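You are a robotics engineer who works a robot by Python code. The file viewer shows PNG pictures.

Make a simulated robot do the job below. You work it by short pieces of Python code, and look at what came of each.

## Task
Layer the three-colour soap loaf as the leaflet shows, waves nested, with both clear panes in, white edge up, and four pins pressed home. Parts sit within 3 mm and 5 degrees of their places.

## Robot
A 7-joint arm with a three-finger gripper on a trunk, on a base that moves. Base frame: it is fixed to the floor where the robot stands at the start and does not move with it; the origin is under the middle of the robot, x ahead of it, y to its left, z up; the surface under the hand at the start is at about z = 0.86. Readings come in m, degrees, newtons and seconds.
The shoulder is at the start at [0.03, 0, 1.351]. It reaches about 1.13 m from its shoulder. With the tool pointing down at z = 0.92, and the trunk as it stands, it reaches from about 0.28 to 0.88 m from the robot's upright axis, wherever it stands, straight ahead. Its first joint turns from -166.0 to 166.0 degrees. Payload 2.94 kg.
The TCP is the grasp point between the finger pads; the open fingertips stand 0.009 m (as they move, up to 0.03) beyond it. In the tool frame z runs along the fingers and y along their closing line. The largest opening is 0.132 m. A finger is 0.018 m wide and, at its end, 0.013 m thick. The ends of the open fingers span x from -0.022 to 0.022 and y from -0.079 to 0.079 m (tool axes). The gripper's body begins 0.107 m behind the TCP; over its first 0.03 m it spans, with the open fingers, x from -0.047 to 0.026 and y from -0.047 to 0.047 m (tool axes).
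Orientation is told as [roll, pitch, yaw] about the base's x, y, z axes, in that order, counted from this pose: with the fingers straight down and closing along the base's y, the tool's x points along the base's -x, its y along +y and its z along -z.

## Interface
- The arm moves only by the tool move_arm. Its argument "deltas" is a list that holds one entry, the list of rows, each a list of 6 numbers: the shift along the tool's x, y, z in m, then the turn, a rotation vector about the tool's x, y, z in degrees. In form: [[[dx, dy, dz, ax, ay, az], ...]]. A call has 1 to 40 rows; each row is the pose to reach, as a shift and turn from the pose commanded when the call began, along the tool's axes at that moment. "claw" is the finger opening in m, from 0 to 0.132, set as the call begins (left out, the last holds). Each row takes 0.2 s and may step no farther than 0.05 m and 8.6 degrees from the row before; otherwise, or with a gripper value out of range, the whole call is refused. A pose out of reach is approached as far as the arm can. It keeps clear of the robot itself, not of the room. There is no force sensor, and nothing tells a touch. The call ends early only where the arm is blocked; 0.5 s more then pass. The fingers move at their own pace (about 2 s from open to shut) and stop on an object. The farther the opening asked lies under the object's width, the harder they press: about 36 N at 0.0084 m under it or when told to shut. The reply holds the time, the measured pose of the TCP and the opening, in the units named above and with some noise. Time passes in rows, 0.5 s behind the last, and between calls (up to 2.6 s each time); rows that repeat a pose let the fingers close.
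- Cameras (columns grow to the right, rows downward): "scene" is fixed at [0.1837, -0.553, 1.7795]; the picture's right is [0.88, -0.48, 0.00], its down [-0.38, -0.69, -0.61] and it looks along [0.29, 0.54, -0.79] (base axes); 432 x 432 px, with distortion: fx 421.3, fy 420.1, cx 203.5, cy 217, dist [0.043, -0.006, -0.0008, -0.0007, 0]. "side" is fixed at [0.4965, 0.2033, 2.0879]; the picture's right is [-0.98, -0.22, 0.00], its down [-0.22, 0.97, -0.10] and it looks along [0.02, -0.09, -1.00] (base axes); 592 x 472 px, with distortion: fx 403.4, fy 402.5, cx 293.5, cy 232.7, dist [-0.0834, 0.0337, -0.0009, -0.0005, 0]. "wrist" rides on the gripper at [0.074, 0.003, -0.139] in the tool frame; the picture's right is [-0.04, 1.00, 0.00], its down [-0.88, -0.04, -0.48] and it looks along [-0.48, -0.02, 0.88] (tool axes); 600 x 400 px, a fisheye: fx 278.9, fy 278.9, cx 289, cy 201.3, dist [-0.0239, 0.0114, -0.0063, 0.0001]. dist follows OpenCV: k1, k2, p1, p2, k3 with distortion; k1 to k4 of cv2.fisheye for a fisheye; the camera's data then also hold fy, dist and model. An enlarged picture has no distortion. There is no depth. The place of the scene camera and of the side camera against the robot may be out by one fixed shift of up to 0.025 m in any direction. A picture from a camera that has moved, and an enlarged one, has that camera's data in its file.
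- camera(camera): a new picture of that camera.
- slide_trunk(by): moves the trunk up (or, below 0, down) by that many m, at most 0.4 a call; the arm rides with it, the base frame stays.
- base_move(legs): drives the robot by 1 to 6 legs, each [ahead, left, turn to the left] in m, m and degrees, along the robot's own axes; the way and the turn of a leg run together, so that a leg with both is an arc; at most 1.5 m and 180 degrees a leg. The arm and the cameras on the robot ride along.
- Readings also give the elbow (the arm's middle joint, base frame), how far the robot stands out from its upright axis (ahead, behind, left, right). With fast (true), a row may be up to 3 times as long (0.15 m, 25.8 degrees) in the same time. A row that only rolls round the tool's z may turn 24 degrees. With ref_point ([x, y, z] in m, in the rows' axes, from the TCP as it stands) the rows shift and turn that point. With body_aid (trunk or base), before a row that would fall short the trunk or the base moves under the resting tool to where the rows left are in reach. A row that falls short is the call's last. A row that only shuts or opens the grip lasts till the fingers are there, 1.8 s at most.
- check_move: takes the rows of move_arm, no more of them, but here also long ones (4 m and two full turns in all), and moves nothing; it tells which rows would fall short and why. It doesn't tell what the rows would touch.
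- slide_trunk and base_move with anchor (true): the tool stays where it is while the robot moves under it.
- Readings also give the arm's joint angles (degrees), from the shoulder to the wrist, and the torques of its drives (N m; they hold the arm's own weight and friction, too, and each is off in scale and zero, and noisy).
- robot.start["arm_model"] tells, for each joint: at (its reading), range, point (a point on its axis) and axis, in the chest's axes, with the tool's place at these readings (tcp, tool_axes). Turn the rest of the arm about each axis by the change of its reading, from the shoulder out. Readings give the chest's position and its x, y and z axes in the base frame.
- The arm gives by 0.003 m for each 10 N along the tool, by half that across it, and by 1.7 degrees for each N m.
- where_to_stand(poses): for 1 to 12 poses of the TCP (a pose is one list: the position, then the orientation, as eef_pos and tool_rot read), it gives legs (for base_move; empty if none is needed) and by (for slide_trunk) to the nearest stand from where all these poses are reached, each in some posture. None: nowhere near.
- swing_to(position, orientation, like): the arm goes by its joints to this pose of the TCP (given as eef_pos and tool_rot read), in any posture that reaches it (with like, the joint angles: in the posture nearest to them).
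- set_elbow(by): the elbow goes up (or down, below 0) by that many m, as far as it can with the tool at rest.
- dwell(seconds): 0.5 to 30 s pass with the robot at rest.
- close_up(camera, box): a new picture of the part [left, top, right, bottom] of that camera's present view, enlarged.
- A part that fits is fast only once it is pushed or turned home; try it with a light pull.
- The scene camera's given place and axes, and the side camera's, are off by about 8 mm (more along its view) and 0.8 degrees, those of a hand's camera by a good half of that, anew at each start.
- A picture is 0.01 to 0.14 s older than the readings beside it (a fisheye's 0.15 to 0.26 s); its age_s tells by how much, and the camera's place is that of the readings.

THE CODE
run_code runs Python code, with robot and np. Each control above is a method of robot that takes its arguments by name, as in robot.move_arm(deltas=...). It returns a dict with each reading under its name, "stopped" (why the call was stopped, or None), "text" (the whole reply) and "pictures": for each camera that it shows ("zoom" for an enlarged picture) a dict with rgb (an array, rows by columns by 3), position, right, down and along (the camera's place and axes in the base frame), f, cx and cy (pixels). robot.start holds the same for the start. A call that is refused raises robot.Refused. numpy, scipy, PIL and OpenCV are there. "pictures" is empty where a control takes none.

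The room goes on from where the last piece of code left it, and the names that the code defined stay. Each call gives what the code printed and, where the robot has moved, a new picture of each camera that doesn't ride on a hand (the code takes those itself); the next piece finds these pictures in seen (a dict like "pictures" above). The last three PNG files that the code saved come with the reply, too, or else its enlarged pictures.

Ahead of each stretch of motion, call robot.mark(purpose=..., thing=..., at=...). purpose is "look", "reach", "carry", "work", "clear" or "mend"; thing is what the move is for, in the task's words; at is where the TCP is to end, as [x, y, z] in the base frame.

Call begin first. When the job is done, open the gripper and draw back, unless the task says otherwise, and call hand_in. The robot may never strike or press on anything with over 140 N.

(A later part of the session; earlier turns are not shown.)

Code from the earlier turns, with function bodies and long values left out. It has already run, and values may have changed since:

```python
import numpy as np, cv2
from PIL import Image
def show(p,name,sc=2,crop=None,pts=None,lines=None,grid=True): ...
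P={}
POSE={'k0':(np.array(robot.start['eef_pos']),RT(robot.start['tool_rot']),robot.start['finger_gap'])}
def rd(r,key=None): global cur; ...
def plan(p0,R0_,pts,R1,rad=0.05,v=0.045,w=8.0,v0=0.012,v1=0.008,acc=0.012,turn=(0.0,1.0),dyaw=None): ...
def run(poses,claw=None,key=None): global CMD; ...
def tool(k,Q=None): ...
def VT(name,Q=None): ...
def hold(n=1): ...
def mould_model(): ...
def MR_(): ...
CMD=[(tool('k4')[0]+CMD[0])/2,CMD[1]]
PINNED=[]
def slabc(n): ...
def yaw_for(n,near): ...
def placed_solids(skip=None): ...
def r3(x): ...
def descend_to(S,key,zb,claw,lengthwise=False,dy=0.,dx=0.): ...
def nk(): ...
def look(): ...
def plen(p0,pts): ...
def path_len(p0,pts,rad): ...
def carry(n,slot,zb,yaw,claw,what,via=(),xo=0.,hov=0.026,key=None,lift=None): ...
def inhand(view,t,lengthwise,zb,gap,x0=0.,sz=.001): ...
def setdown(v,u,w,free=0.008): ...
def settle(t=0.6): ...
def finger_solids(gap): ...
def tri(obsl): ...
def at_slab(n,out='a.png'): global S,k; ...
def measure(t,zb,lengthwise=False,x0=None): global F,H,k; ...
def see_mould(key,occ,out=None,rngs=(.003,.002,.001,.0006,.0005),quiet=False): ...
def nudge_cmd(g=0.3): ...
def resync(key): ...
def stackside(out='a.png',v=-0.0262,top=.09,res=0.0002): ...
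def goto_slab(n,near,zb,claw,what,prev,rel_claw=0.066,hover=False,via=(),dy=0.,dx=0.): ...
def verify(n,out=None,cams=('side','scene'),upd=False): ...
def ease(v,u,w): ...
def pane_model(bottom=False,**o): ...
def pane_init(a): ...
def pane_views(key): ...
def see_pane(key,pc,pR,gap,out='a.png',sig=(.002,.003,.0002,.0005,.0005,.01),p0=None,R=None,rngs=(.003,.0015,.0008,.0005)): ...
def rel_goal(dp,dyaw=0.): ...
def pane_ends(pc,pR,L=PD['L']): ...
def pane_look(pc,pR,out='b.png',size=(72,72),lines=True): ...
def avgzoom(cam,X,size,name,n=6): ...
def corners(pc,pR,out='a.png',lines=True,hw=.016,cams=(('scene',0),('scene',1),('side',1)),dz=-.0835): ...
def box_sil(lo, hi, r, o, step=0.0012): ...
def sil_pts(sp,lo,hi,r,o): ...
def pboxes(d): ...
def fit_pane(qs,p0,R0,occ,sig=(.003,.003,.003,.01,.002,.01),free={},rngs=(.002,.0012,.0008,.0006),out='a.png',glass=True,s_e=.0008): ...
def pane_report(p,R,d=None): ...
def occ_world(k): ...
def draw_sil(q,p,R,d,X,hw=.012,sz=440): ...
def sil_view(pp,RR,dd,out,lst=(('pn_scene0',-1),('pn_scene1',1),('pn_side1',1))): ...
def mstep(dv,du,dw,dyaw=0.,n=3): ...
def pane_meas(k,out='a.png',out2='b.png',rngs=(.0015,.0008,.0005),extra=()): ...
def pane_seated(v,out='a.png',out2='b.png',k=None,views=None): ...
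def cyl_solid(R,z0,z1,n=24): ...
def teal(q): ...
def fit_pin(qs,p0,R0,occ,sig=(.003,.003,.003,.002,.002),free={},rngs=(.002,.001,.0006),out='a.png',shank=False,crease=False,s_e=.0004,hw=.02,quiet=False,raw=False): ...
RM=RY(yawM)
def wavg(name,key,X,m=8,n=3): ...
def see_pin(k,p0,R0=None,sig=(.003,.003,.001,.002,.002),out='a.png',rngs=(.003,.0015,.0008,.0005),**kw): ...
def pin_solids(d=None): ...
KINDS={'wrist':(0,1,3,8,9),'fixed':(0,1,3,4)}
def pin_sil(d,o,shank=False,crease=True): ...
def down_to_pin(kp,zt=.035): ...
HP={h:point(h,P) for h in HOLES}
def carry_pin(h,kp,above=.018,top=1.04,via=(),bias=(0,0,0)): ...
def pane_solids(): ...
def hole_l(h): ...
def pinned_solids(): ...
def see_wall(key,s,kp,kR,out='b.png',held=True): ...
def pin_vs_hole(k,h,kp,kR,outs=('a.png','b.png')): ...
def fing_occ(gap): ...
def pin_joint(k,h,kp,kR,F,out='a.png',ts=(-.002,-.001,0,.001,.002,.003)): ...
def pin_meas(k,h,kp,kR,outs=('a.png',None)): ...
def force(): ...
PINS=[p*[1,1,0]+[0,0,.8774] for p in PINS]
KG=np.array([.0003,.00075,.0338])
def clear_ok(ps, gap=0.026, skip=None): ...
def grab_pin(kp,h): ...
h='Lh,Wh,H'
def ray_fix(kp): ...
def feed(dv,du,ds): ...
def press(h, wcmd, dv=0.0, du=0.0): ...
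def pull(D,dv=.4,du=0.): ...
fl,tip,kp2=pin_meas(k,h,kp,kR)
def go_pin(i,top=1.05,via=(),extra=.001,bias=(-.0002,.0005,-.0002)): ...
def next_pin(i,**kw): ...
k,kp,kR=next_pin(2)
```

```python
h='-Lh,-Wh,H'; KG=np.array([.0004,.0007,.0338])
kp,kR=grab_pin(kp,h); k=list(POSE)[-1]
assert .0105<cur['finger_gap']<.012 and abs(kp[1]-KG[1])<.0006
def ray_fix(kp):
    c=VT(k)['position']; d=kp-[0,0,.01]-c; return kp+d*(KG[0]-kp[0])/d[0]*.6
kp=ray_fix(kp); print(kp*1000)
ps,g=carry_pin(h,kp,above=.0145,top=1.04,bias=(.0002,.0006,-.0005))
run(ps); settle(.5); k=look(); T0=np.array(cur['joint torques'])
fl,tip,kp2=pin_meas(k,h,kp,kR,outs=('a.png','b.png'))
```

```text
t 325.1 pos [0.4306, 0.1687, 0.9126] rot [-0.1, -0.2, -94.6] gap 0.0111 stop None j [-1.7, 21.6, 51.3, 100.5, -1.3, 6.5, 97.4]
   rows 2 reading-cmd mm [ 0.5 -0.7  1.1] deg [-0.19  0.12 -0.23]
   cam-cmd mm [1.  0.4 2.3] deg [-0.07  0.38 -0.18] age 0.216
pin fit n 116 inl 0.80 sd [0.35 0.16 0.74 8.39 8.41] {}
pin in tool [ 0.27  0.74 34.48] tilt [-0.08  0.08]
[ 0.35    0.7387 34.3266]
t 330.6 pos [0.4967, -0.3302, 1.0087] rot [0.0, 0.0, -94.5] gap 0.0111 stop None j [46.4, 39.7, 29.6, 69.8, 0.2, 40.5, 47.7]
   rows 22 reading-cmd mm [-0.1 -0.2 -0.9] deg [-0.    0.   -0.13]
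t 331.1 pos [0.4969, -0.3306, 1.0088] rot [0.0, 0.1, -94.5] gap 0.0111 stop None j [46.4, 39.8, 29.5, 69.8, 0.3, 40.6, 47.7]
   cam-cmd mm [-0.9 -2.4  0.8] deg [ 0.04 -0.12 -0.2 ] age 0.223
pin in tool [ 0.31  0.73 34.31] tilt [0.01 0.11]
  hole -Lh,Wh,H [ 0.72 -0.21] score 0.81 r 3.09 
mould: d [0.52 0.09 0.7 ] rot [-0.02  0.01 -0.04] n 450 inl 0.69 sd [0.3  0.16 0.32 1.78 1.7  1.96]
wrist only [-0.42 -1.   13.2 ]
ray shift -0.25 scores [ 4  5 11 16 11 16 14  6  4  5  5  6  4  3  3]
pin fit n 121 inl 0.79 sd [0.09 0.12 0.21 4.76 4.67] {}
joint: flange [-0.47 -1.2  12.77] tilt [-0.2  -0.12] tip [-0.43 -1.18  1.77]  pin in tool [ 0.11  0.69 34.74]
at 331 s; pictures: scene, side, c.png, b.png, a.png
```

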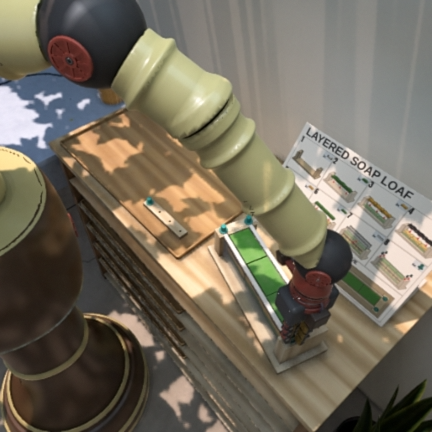

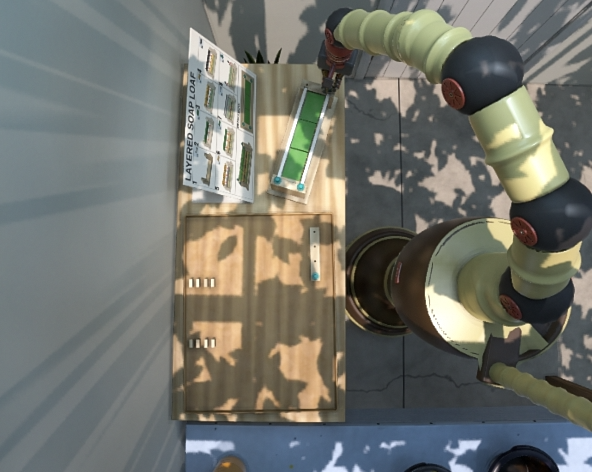

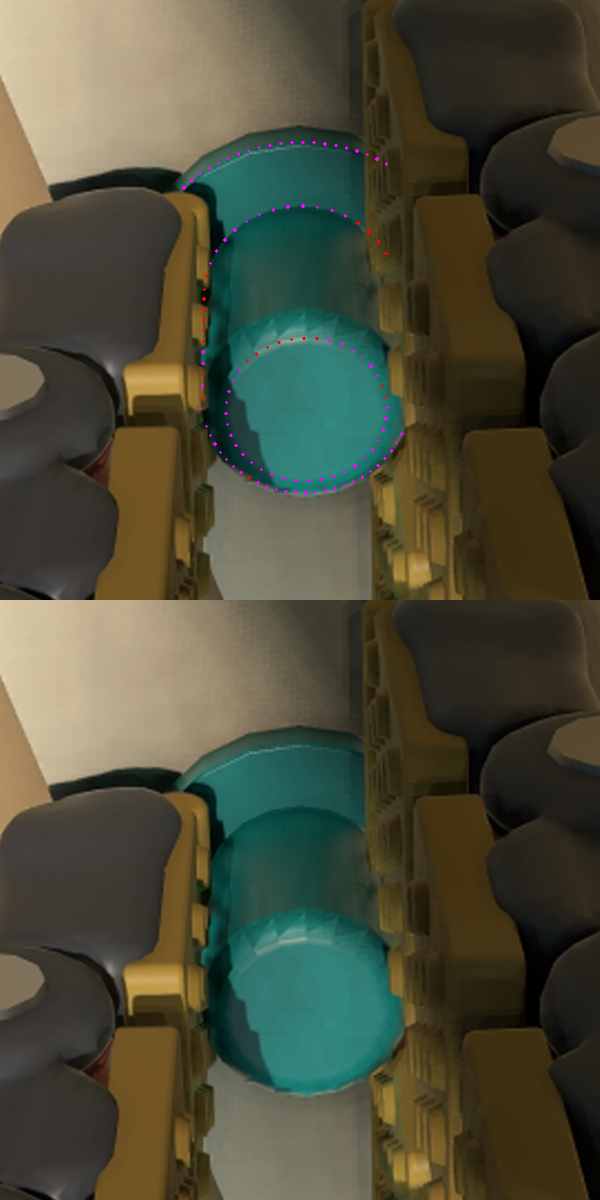

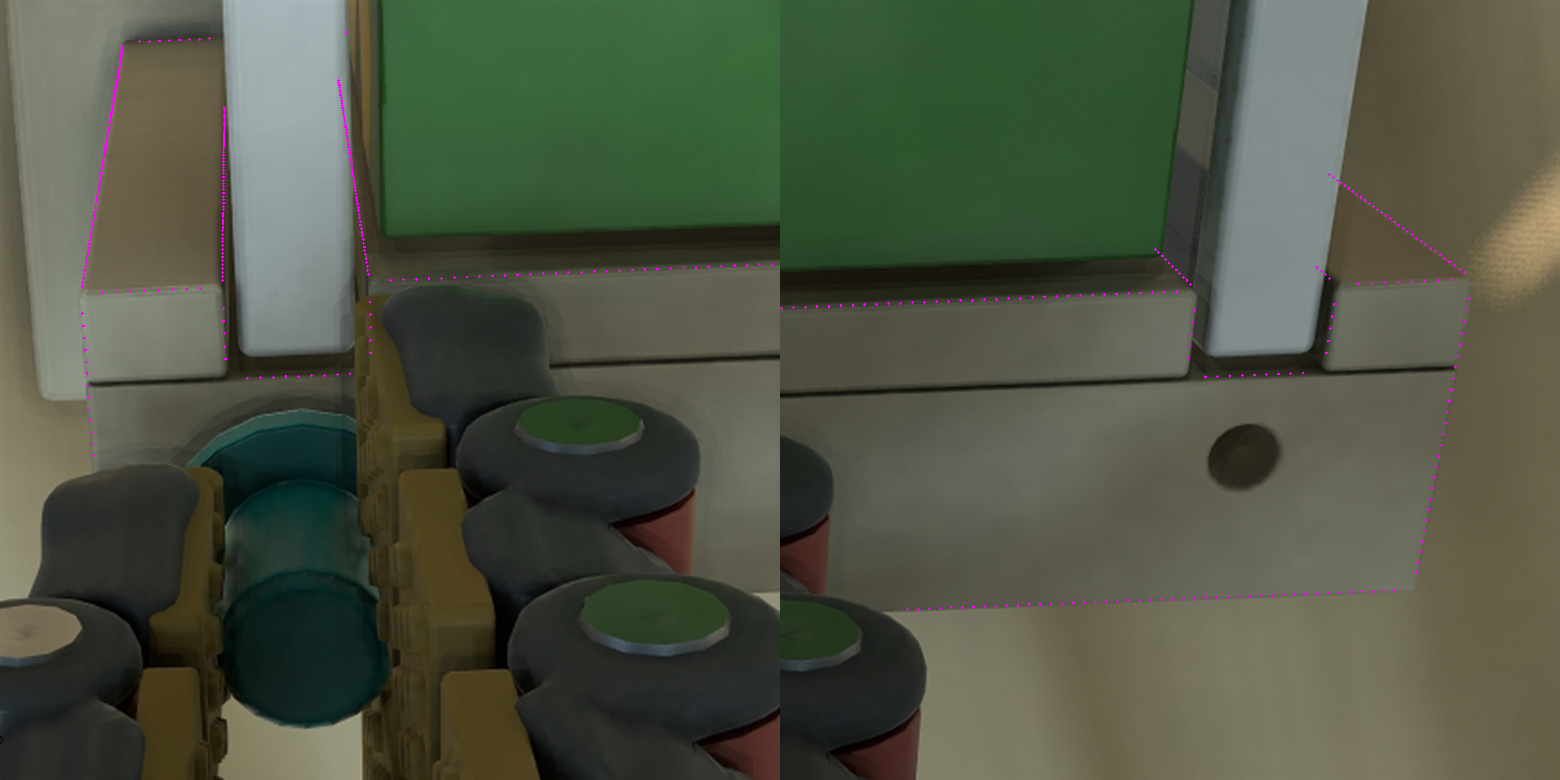

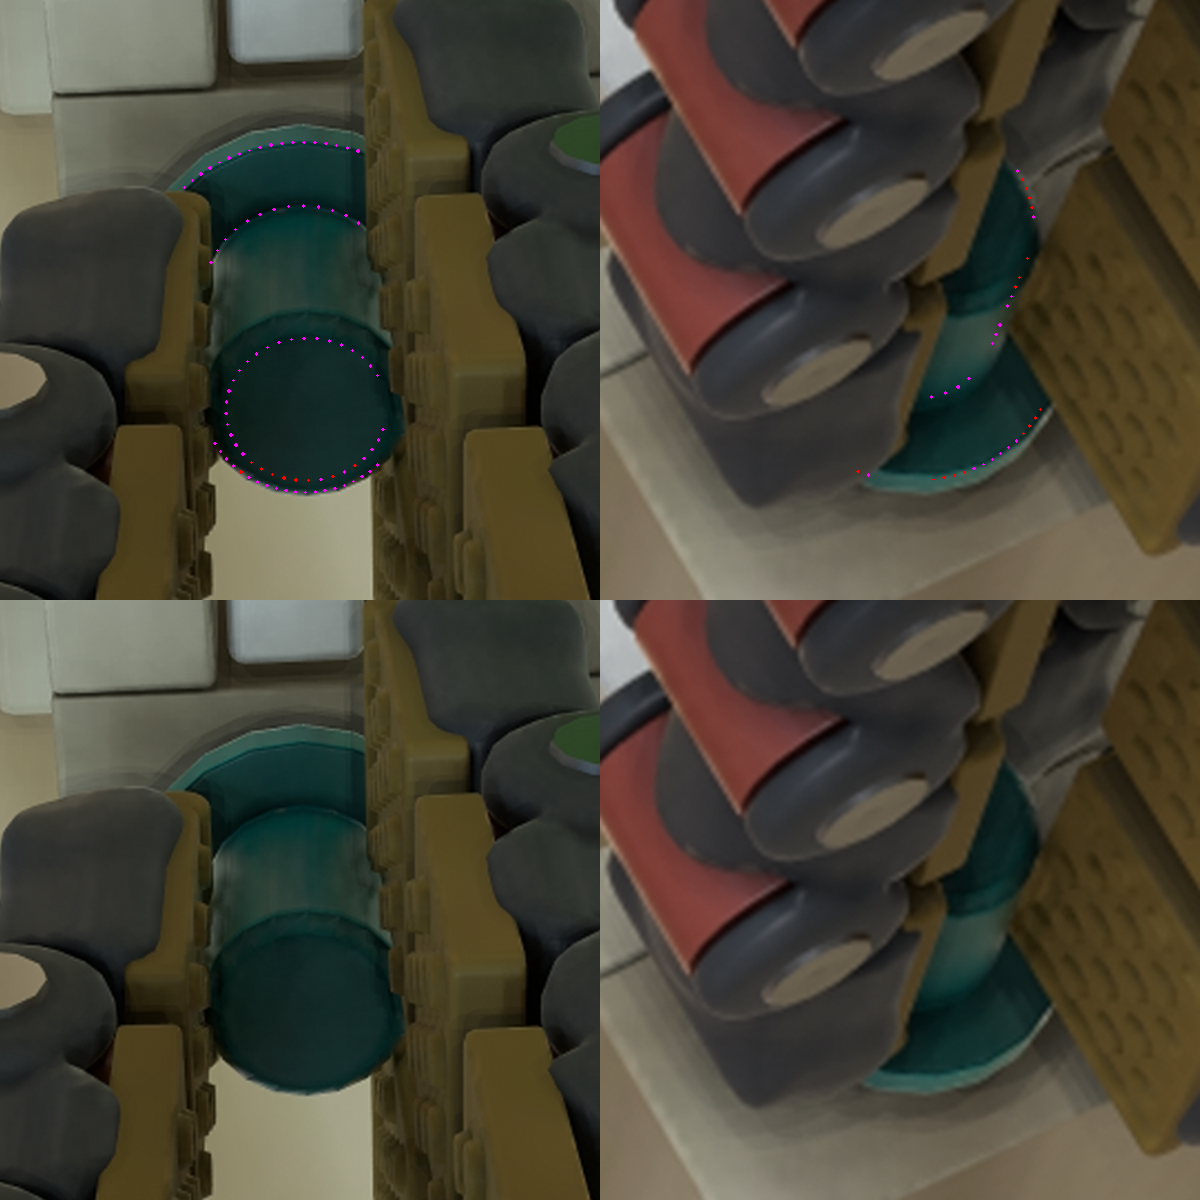

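```python
_mm=mould_model
def mould_model():
    E,S=_mm(); keep=[]
    for a,b in E:
        vert=abs(a[2]-b[2])>.01
        if vert and abs(a[0])<P['Wo']-1e-6: continue
        if a[2]==0 and b[2]==0 and max(abs(a[0]),abs(b[0]))<P['Wo']-1e-6: continue
        keep.append((a,b))
    return np.array(keep),S
KINDS['fixed']=(0,1,3,4,8)
fl,tip,kp2=pin_meas(k,h,kp,kR,outs=('a.png','b.png'))
q=avgzoom('side',HP[h]+[0,0,.015],(30,24),'tmp_side',6); Image.fromarray(np.array(show(q,None,1.6))).save('c.png')
```

```text
pin in tool [ 0.32  0.76 34.3 ] tilt [0.02 0.13]
  hole -Lh,Wh,H [ 0.73 -0.21] score 0.81 r 3.09 
mould: d [0.54 0.11 0.73] rot [-0.03 -0.   -0.05] n 321 inl 0.81 sd [0.33 0.17 0.33 1.78 1.75 2.06]
wrist only [-0.39 -1.02 13.16]
ray shift -1.25 scores [ 5  9  9 19 18 12 10  5  3  4  4  5  3  3  3]
pin fit n 150 inl 0.81 sd [0.07 0.11 0.16 4.68 4.58] {}
joint: flange [-0.48 -1.63 11.79] tilt [-0.21 -0.14] tip [-0.44 -1.61  0.79]  pin in tool [-0.29  0.66 35.68]
at 331 s; pictures: b.png, a.png, c.png
```

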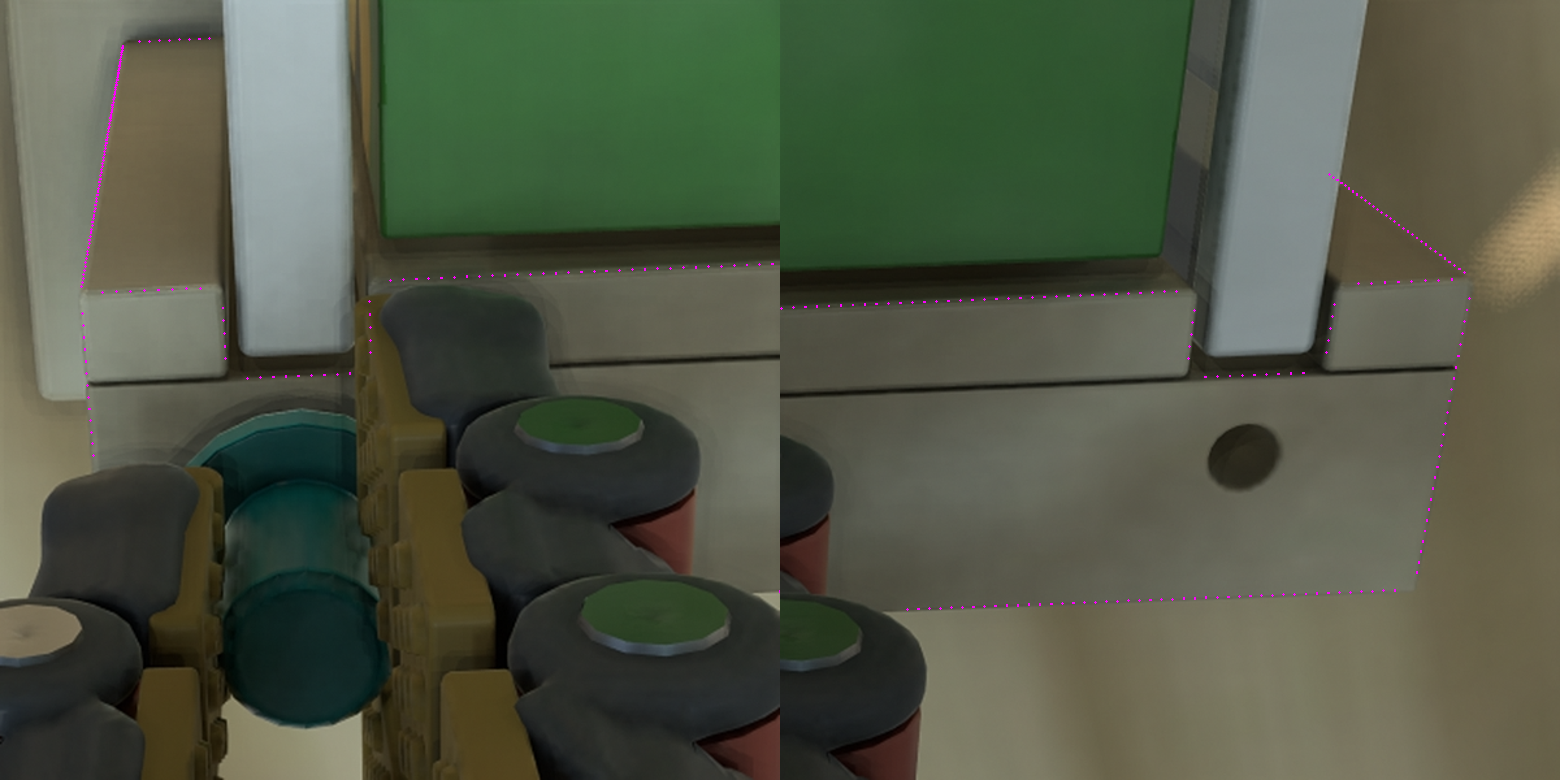

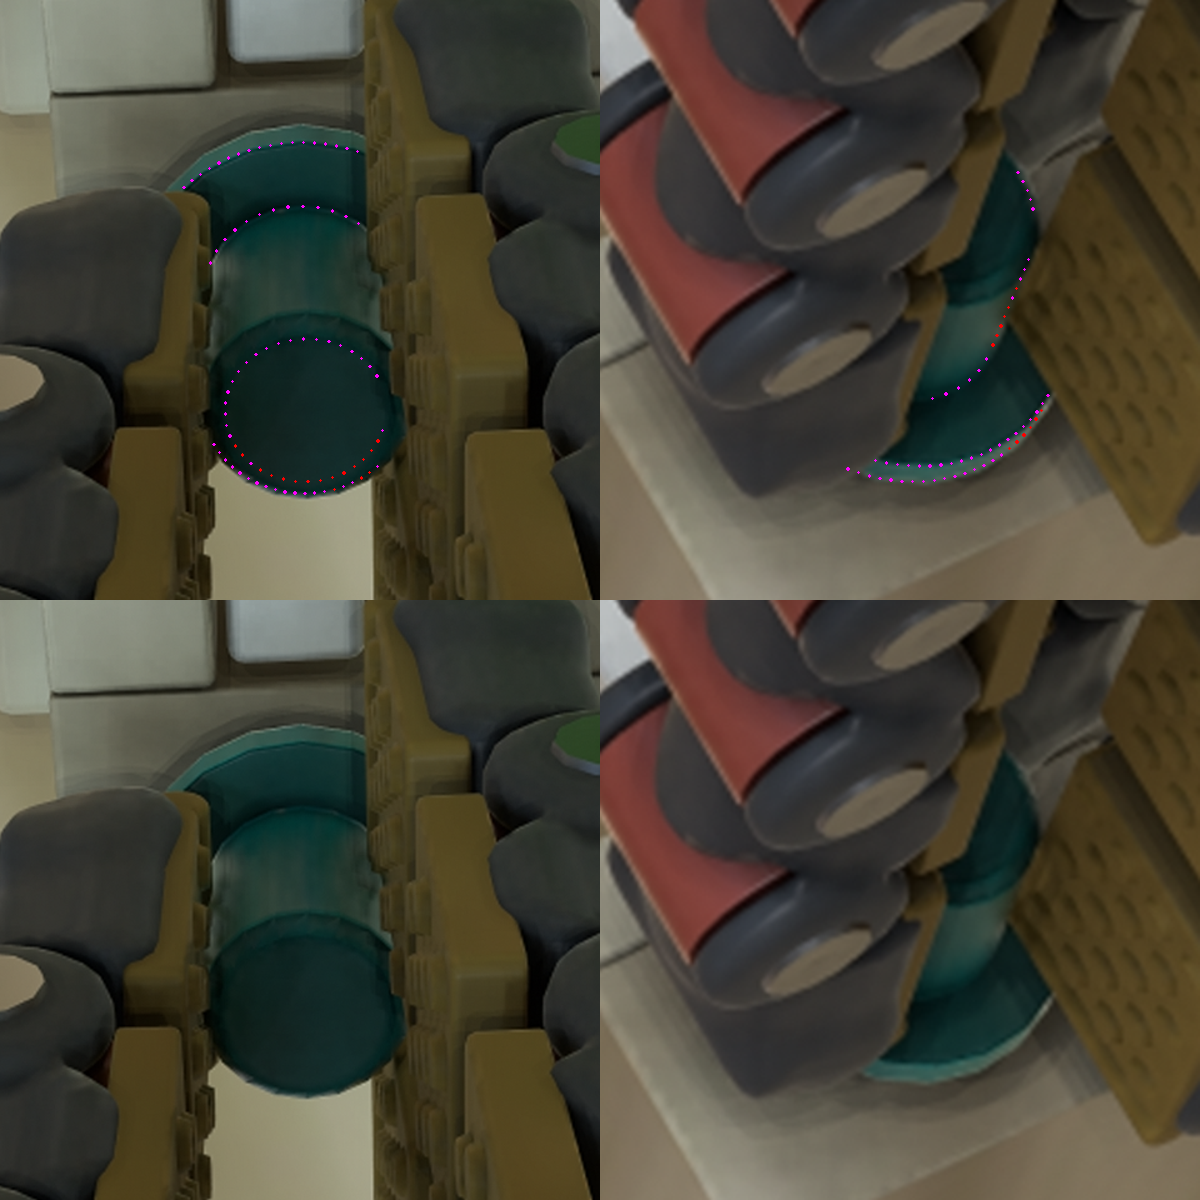

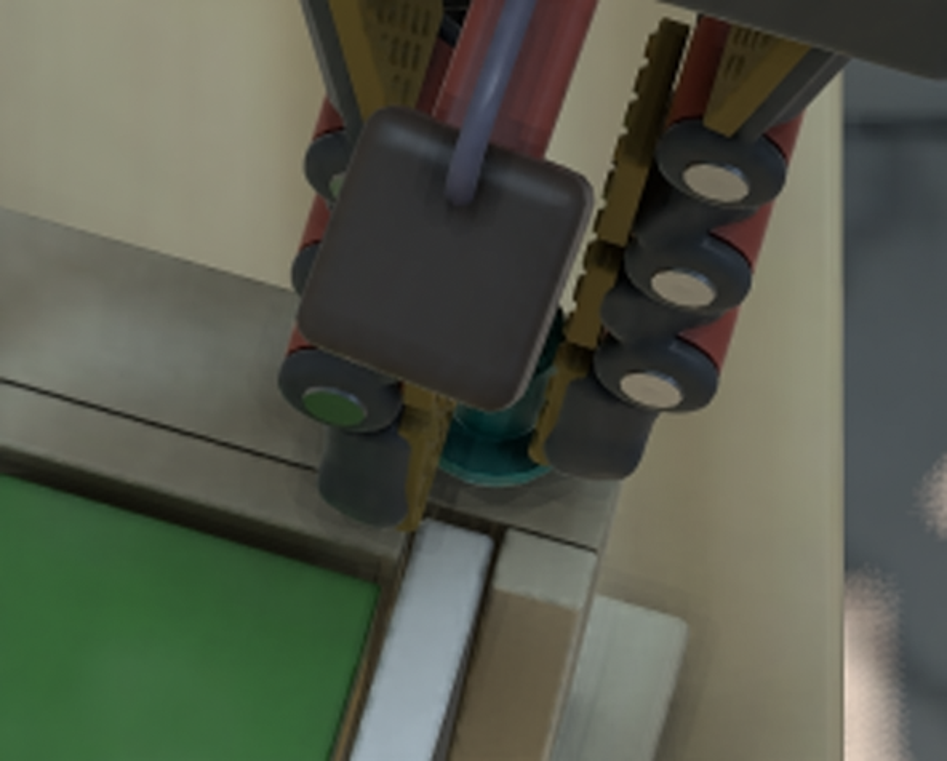

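```python
run(mstep(.4,1.1,-1.0,0,2)); settle(.5); k=look(); force(); T0=np.array(cur['joint torques'])
fl,tip,kp2=pin_meas(k,h,kp,kR)
```

```text
t 331.8 pos [0.4962, -0.3305, 1.0086] rot [0.0, 0.0, -94.5] gap 0.0111 stop None j [46.3, 39.8, 29.6, 69.8, 0.3, 40.5, 47.8]
   rows 2 reading-cmd mm [-1.1 -1.6  0. ] deg [-0.    0.   -0.13]
t 332.3 pos [0.4961, -0.3306, 1.0086] rot [0.0, 0.1, -94.5] gap 0.0111 stop None j [46.3, 39.7, 29.6, 69.8, 0.3, 40.5, 47.8]
   cam-cmd mm [-0.7 -1.3  0.2] deg [ 0.03 -0.01 -0.08] age 0.225
   dtorque [ 0.22  0.64 -0.12 -0.37  0.05  0.1  -0.01] force on hand (v,u,w) N [ 0.1  0.2 -0. ]
pin in tool [ 0.32  0.78 34.3 ] tilt [0.02 0.07]
  hole -Lh,Wh,H [-0.39  0.18] score 0.81 r 3.08 
mould: d [-0.24  0.1  -0.2 ] rot [-0.02  0.   -0.04] n 303 inl 0.82 sd [0.33 0.17 0.33 1.81 1.76 2.07]
wrist only [ 0.15 -0.04 13.24]
ray shift -1.50 scores [ 5  8  9 18 15 12 11  4  3  3  4  4  3  3  4]
pin fit n 151 inl 0.78 sd [0.07 0.12 0.16 4.72 4.59] {}
joint: flange [ 0.01 -0.64 11.88] tilt [-0.12 -0.11] tip [ 0.03 -0.62  0.88]  pin in tool [-0.29  0.63 35.66]
at 332 s; pictures: scene, side, a.png
```

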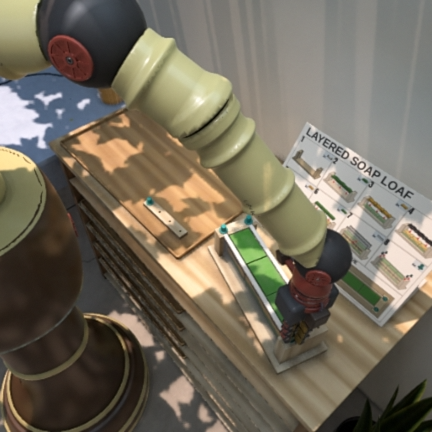

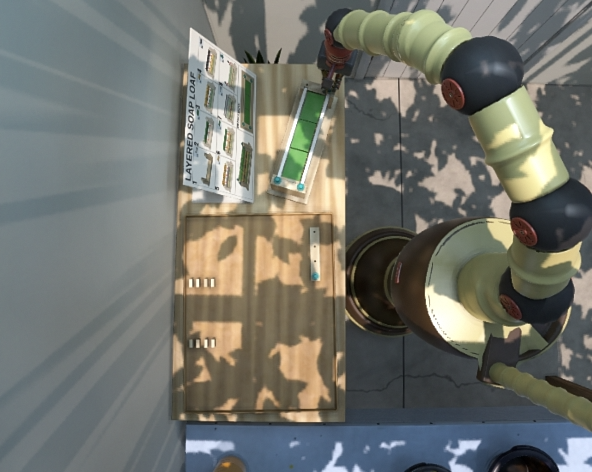

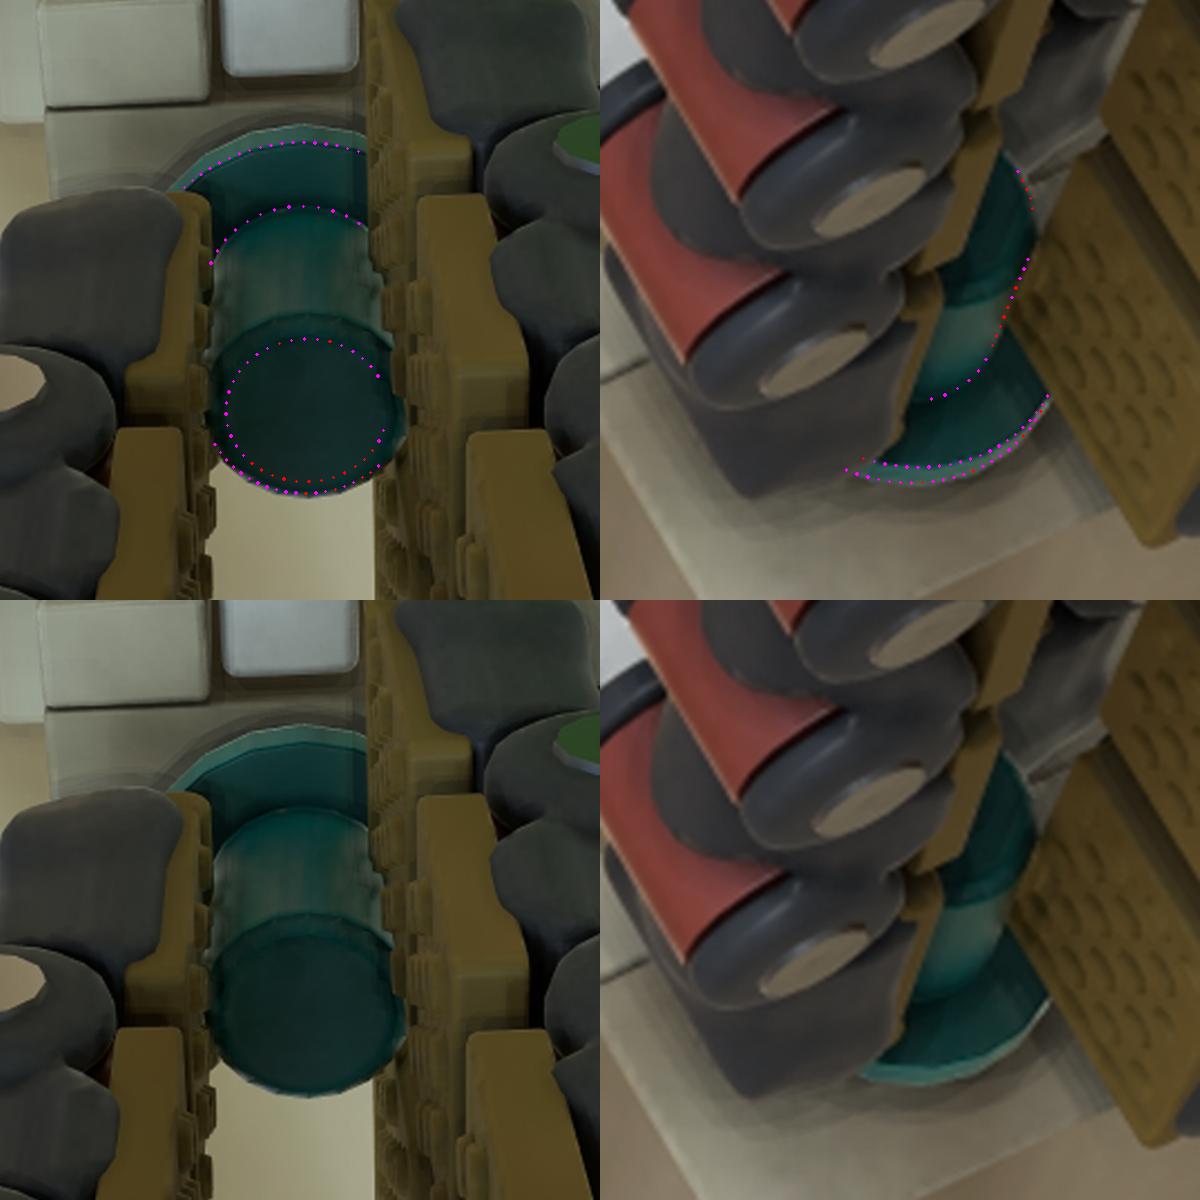

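```python
w0=fl[2]; z0=CMD[0][2]
run(feed(0,.35,(1.0,2.4,4,5.5,7.0))); settle(.5); k=look(); force()
fl,tip,kp2=pin_meas(k,h,kp,kR)
```

```text
t 333.6 pos [0.4973, -0.3303, 1.003] rot [0.3, -0.1, -94.5] gap 0.0111 stop None j [46.2, 39.9, 29.9, 69.9, 0.1, 39.6, 48.0]
   rows 5 reading-cmd mm [-0.  -1.7  1.4] deg [-0.12 -0.29 -0.13]
t 334.1 pos [0.4972, -0.3303, 1.003] rot [0.3, -0.1, -94.5] gap 0.0111 stop None j [46.2, 39.9, 29.9, 69.9, 0.1, 39.6, 48.0]
   cam-cmd mm [-1.  -1.   1.9] deg [-0.17 -0.24 -0.08] age 0.202
   dtorque [-1.01  3.3   3.28  2.32  0.18  0.73  0.  ] force on hand (v,u,w) N [ 0.8 -2.5  3.6]
pin in tool [ 0.33  0.77 34.3 ] tilt [0.02 0.08]
  hole -Lh,Wh,H [ 0.48 -0.05] score 0.82 r 3.08 
mould: d [ 0.59 -0.06 -0.05] rot [-0.01 -0.   -0.04] n 285 inl 0.80 sd [0.36 0.17 0.33 1.8  1.75 2.26]
wrist only [-0.1   0.51  7.68]
ray shift -1.25 scores [ 6  8 10 14 18 10 12  6  2  4  3  3  4  4  3]
pin fit n 150 inl 0.81 sd [0.07 0.12 0.16 4.72 4.57] {}
joint: flange [-0.21 -0.02  6.52] tilt [-0.39  0.1 ] tip [-0.13 -0.04 -4.48]  pin in tool [-0.2   0.66 35.46]
at 334 s; pictures: scene, side, a.png
```

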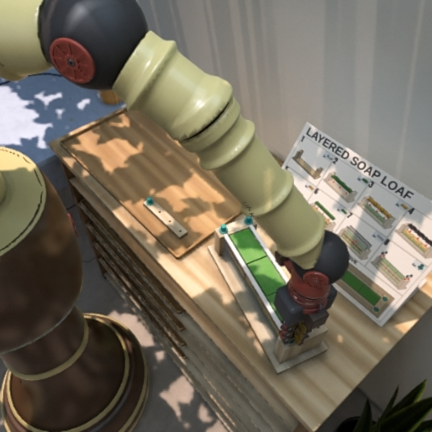

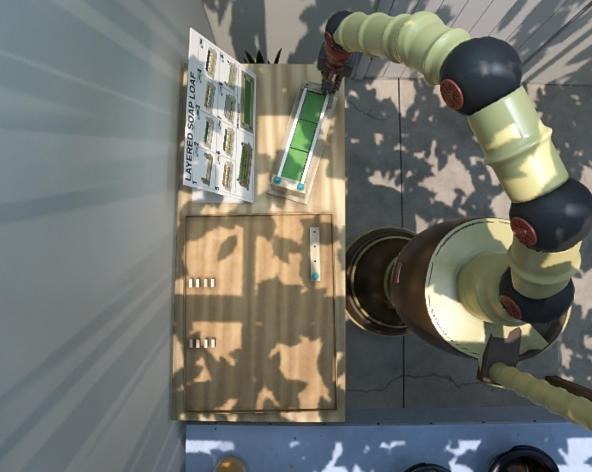

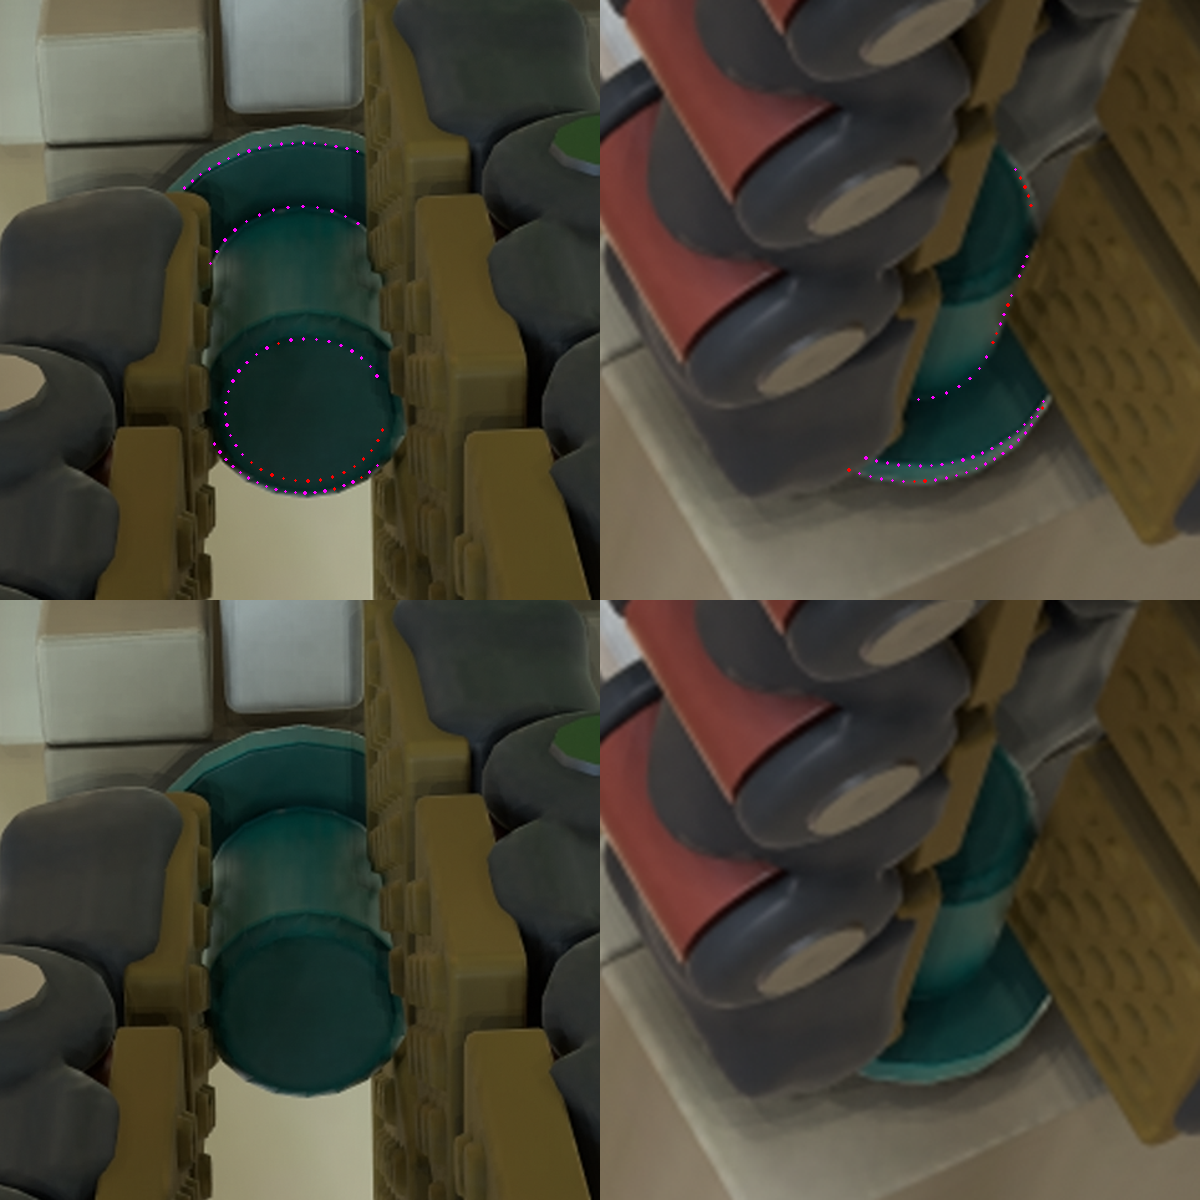

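```python
k=press(h,w0*1000-(z0-CMD[0][2])*1000,.1,-.2)
fl,tip,kp2=pin_meas(k,h,kp,kR)
```

```text
t 335.8 pos [0.4962, -0.3301, 0.9973] rot [-0.1, -0.1, -94.4] gap 0.0111 stop None j [46.2, 41.4, 29.6, 68.7, 0.0, 40.1, 48.1]
   rows 8 reading-cmd mm [-1.2 -1.3  8.6] deg [-0.09  0.11 -0.03]
   cam-cmd mm [-0.6 -1.6  9.5] deg [ 0.    0.03 -0.14] age 0.203
   dtorque [-1.27 12.95  7.6   2.71  0.32 -1.25 -0.06] force on hand (v,u,w) N [-4.9  1.9 20.1]
pin in tool [ 0.32  0.75 34.29] tilt [-0.02  0.02]
  hole -Lh,Wh,H [ 0.2  -0.56] score 0.83 r 3.09 
mould: d [-0.01 -0.19  0.77] rot [-0.02  0.01 -0.06] n 288 inl 0.92 sd [0.38 0.18 0.34 1.85 1.78 2.34]
wrist only [0.02 0.39 1.31]
ray shift -1.00 scores [ 5 11 10 11 13  9  8  4  4  4  5  5  5  5  4]
pin fit n 147 inl 0.80 sd [0.07 0.12 0.15 4.72 4.57] {}
joint: flange [-0.1  -0.15  0.14] tilt [-0.01  0.04] tip [ -0.1   -0.16 -10.86]  pin in tool [-0.21  0.63 35.46]
at 336 s; pictures: scene, side, a.png
```

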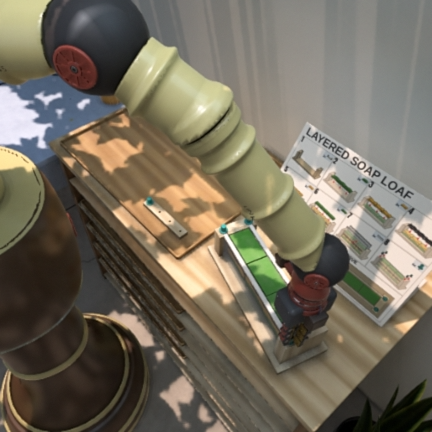

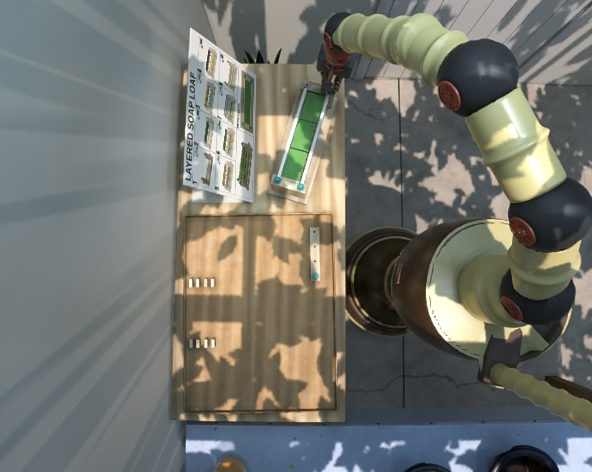

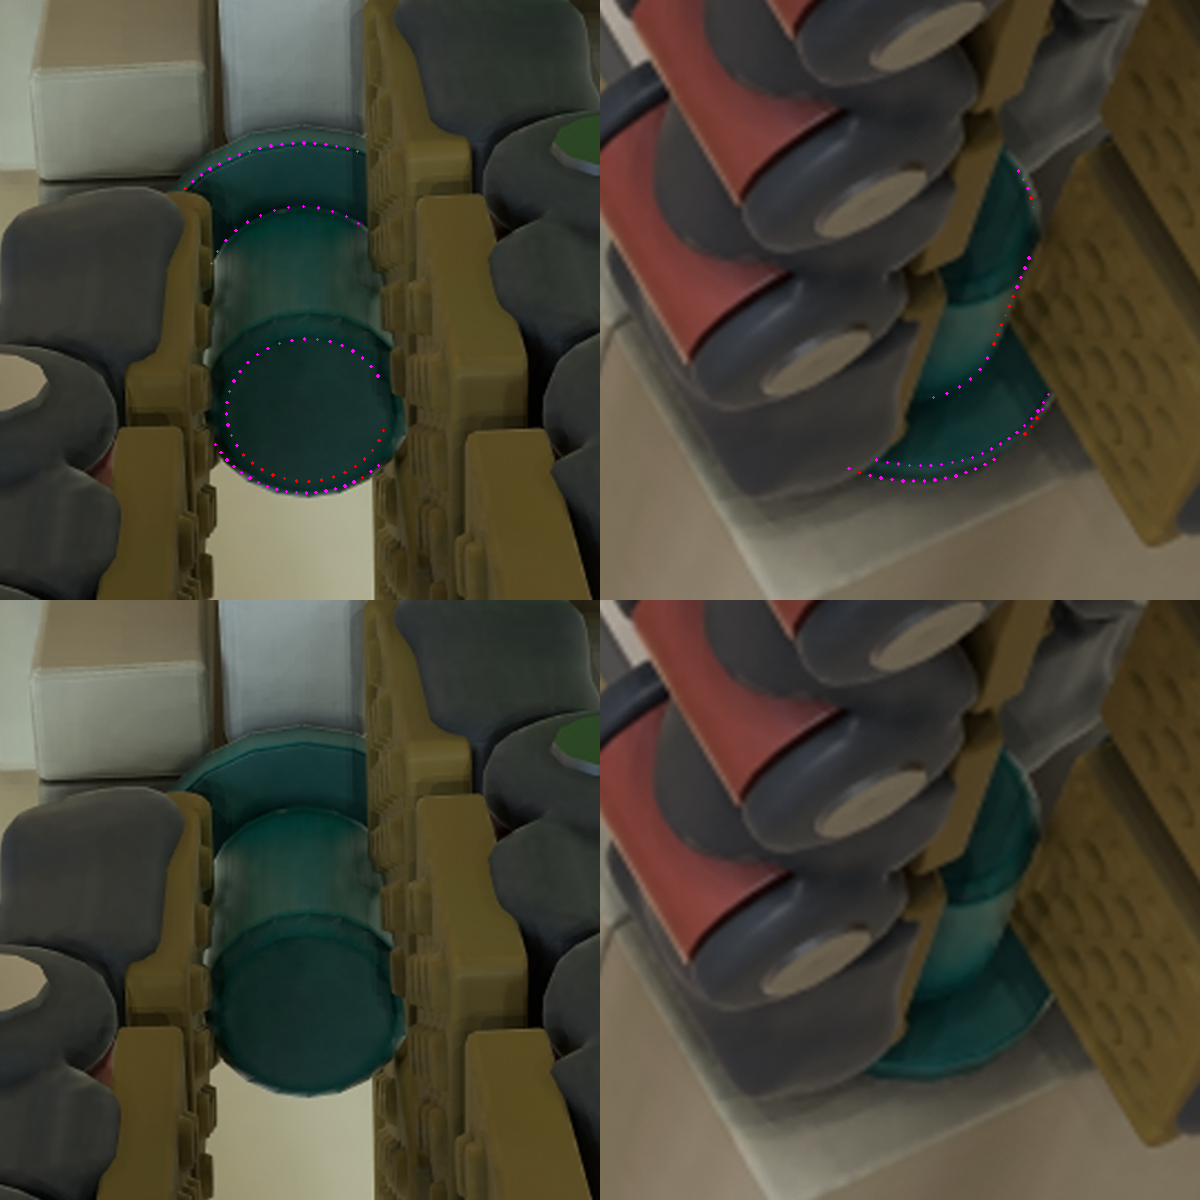

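```python
k=pull(11.5,.3,-.3)
fl,tip,kp2=pin_meas(k,h,kp,kR)
```

```text
t 336.8 pos [0.4962, -0.3301, 0.9975] rot [-0.1, -0.1, -94.4] gap 0.0111 stop None j [46.2, 40.5, 29.9, 69.6, 0.1, 39.6, 48.0]
   rows 4 reading-cmd mm [-1.5 -1.  -2.7] deg [-0.09  0.11 -0.03]
   cam-cmd mm [-0.9 -1.3 -1.9] deg [ 0.02  0.01 -0.14] age 0.2
   dtorque [ 0.46 -4.74 -2.3  -0.45  0.01  0.4   0.01] force on hand (v,u,w) N [ 1.8 -0.9 -6.7]
pin in tool [ 0.34  0.76 34.29] tilt [0.03 0.02]
  hole -Lh,Wh,H [ 0.26 -0.69] score 0.82 r 3.10 
mould: d [ 0.01 -0.32  0.79] rot [-0.03 -0.01 -0.04] n 288 inl 0.80 sd [0.38 0.18 0.34 1.86 1.79 2.36]
wrist only [-0.02  0.51  1.42]
ray shift -1.00 scores [ 5 10  8 11 13  9  8  4  3  4  4  5  5  4  4]
pin fit n 146 inl 0.79 sd [0.07 0.12 0.15 4.72 4.56] {}
joint: flange [-0.14 -0.03  0.25] tilt [-0.   -0.03] tip [ -0.14  -0.02 -10.75]  pin in tool [-0.2   0.65 35.47]
at 337 s; pictures: scene, side, a.png
```

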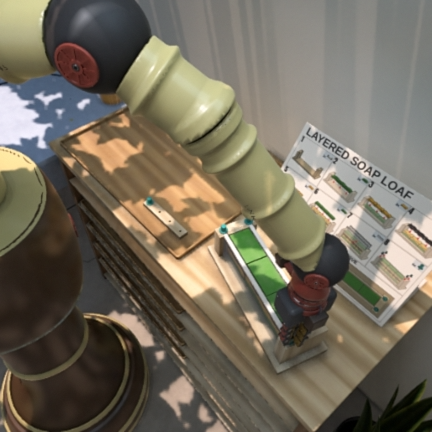

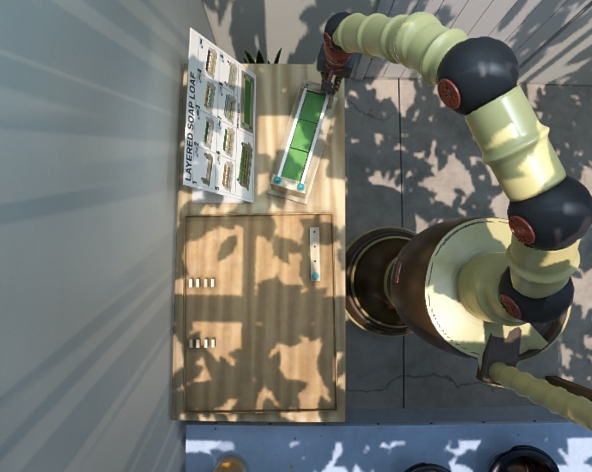

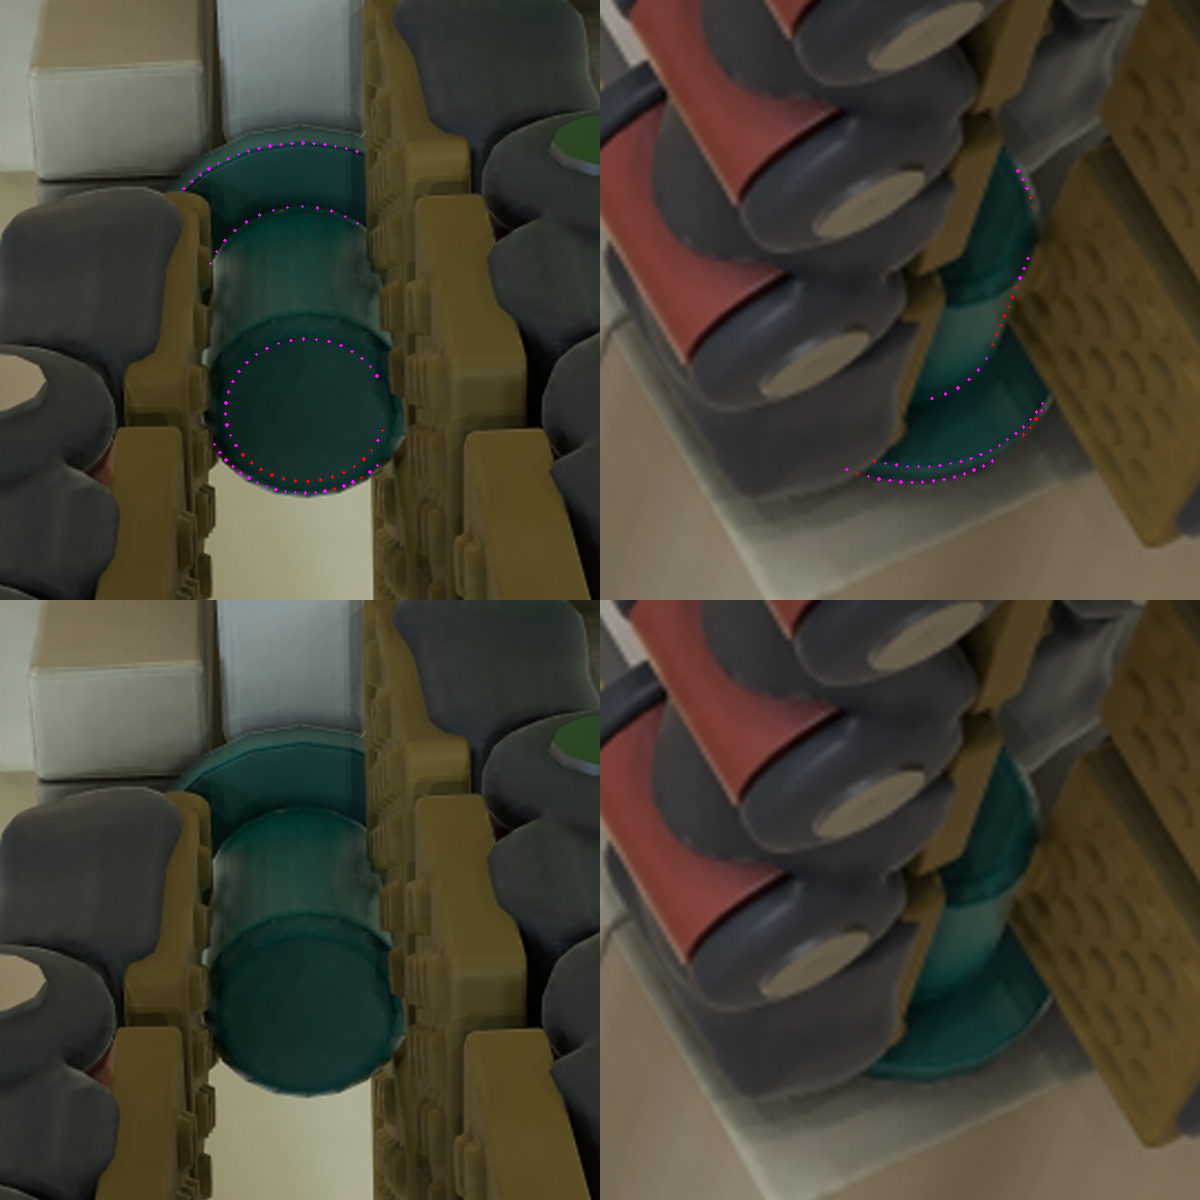

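```python
PINNED.append(h)
k,kp,kR=next_pin(3,bias=(-.0004,.0007,-.0004))
```

```text
22 clear 0.0062387080373297035
t 337.9 pos [0.4984, -0.3307, 1.0008] rot [-0.1, 0.0, -94.5] gap 0.0261 stop None j [46.2, 40.6, 29.7, 69.3, 0.3, 40.1, 47.9]
   rows 1 reading-cmd mm [ 0.7 -1.6  0.6] deg [ 0.01  0.1  -0.13]
t 343.5 pos [0.4202, 0.2122, 0.9119] rot [0.0, -0.1, -94.5] gap 0.0261 stop None j [-7.9, 20.6, 52.6, 101.0, 0.3, 5.4, 101.9]
   rows 22 reading-cmd mm [-0.2 -0.8  0.1] deg [-0.1   0.01 -0.13]
t 344.0 pos [0.4192, 0.2124, 0.9128] rot [0.0, -0.1, -94.4] gap 0.0261 stop None j [-7.9, 20.6, 52.6, 101.0, 0.2, 5.6, 102.0]
   cam-cmd mm [-0.4 -0.6  1.5] deg [ 0.02  0.09 -0.08] age 0.219
[ 0.43  1.95 35.62]
pin fit n 179 inl 0.97 sd [0.24 0.05 0.5  0.99 0.99] {}
pin in tool [ 0.42  1.15 35.32] tilt [0. 0.]
at 344 s; pictures: scene, side, a.png
```

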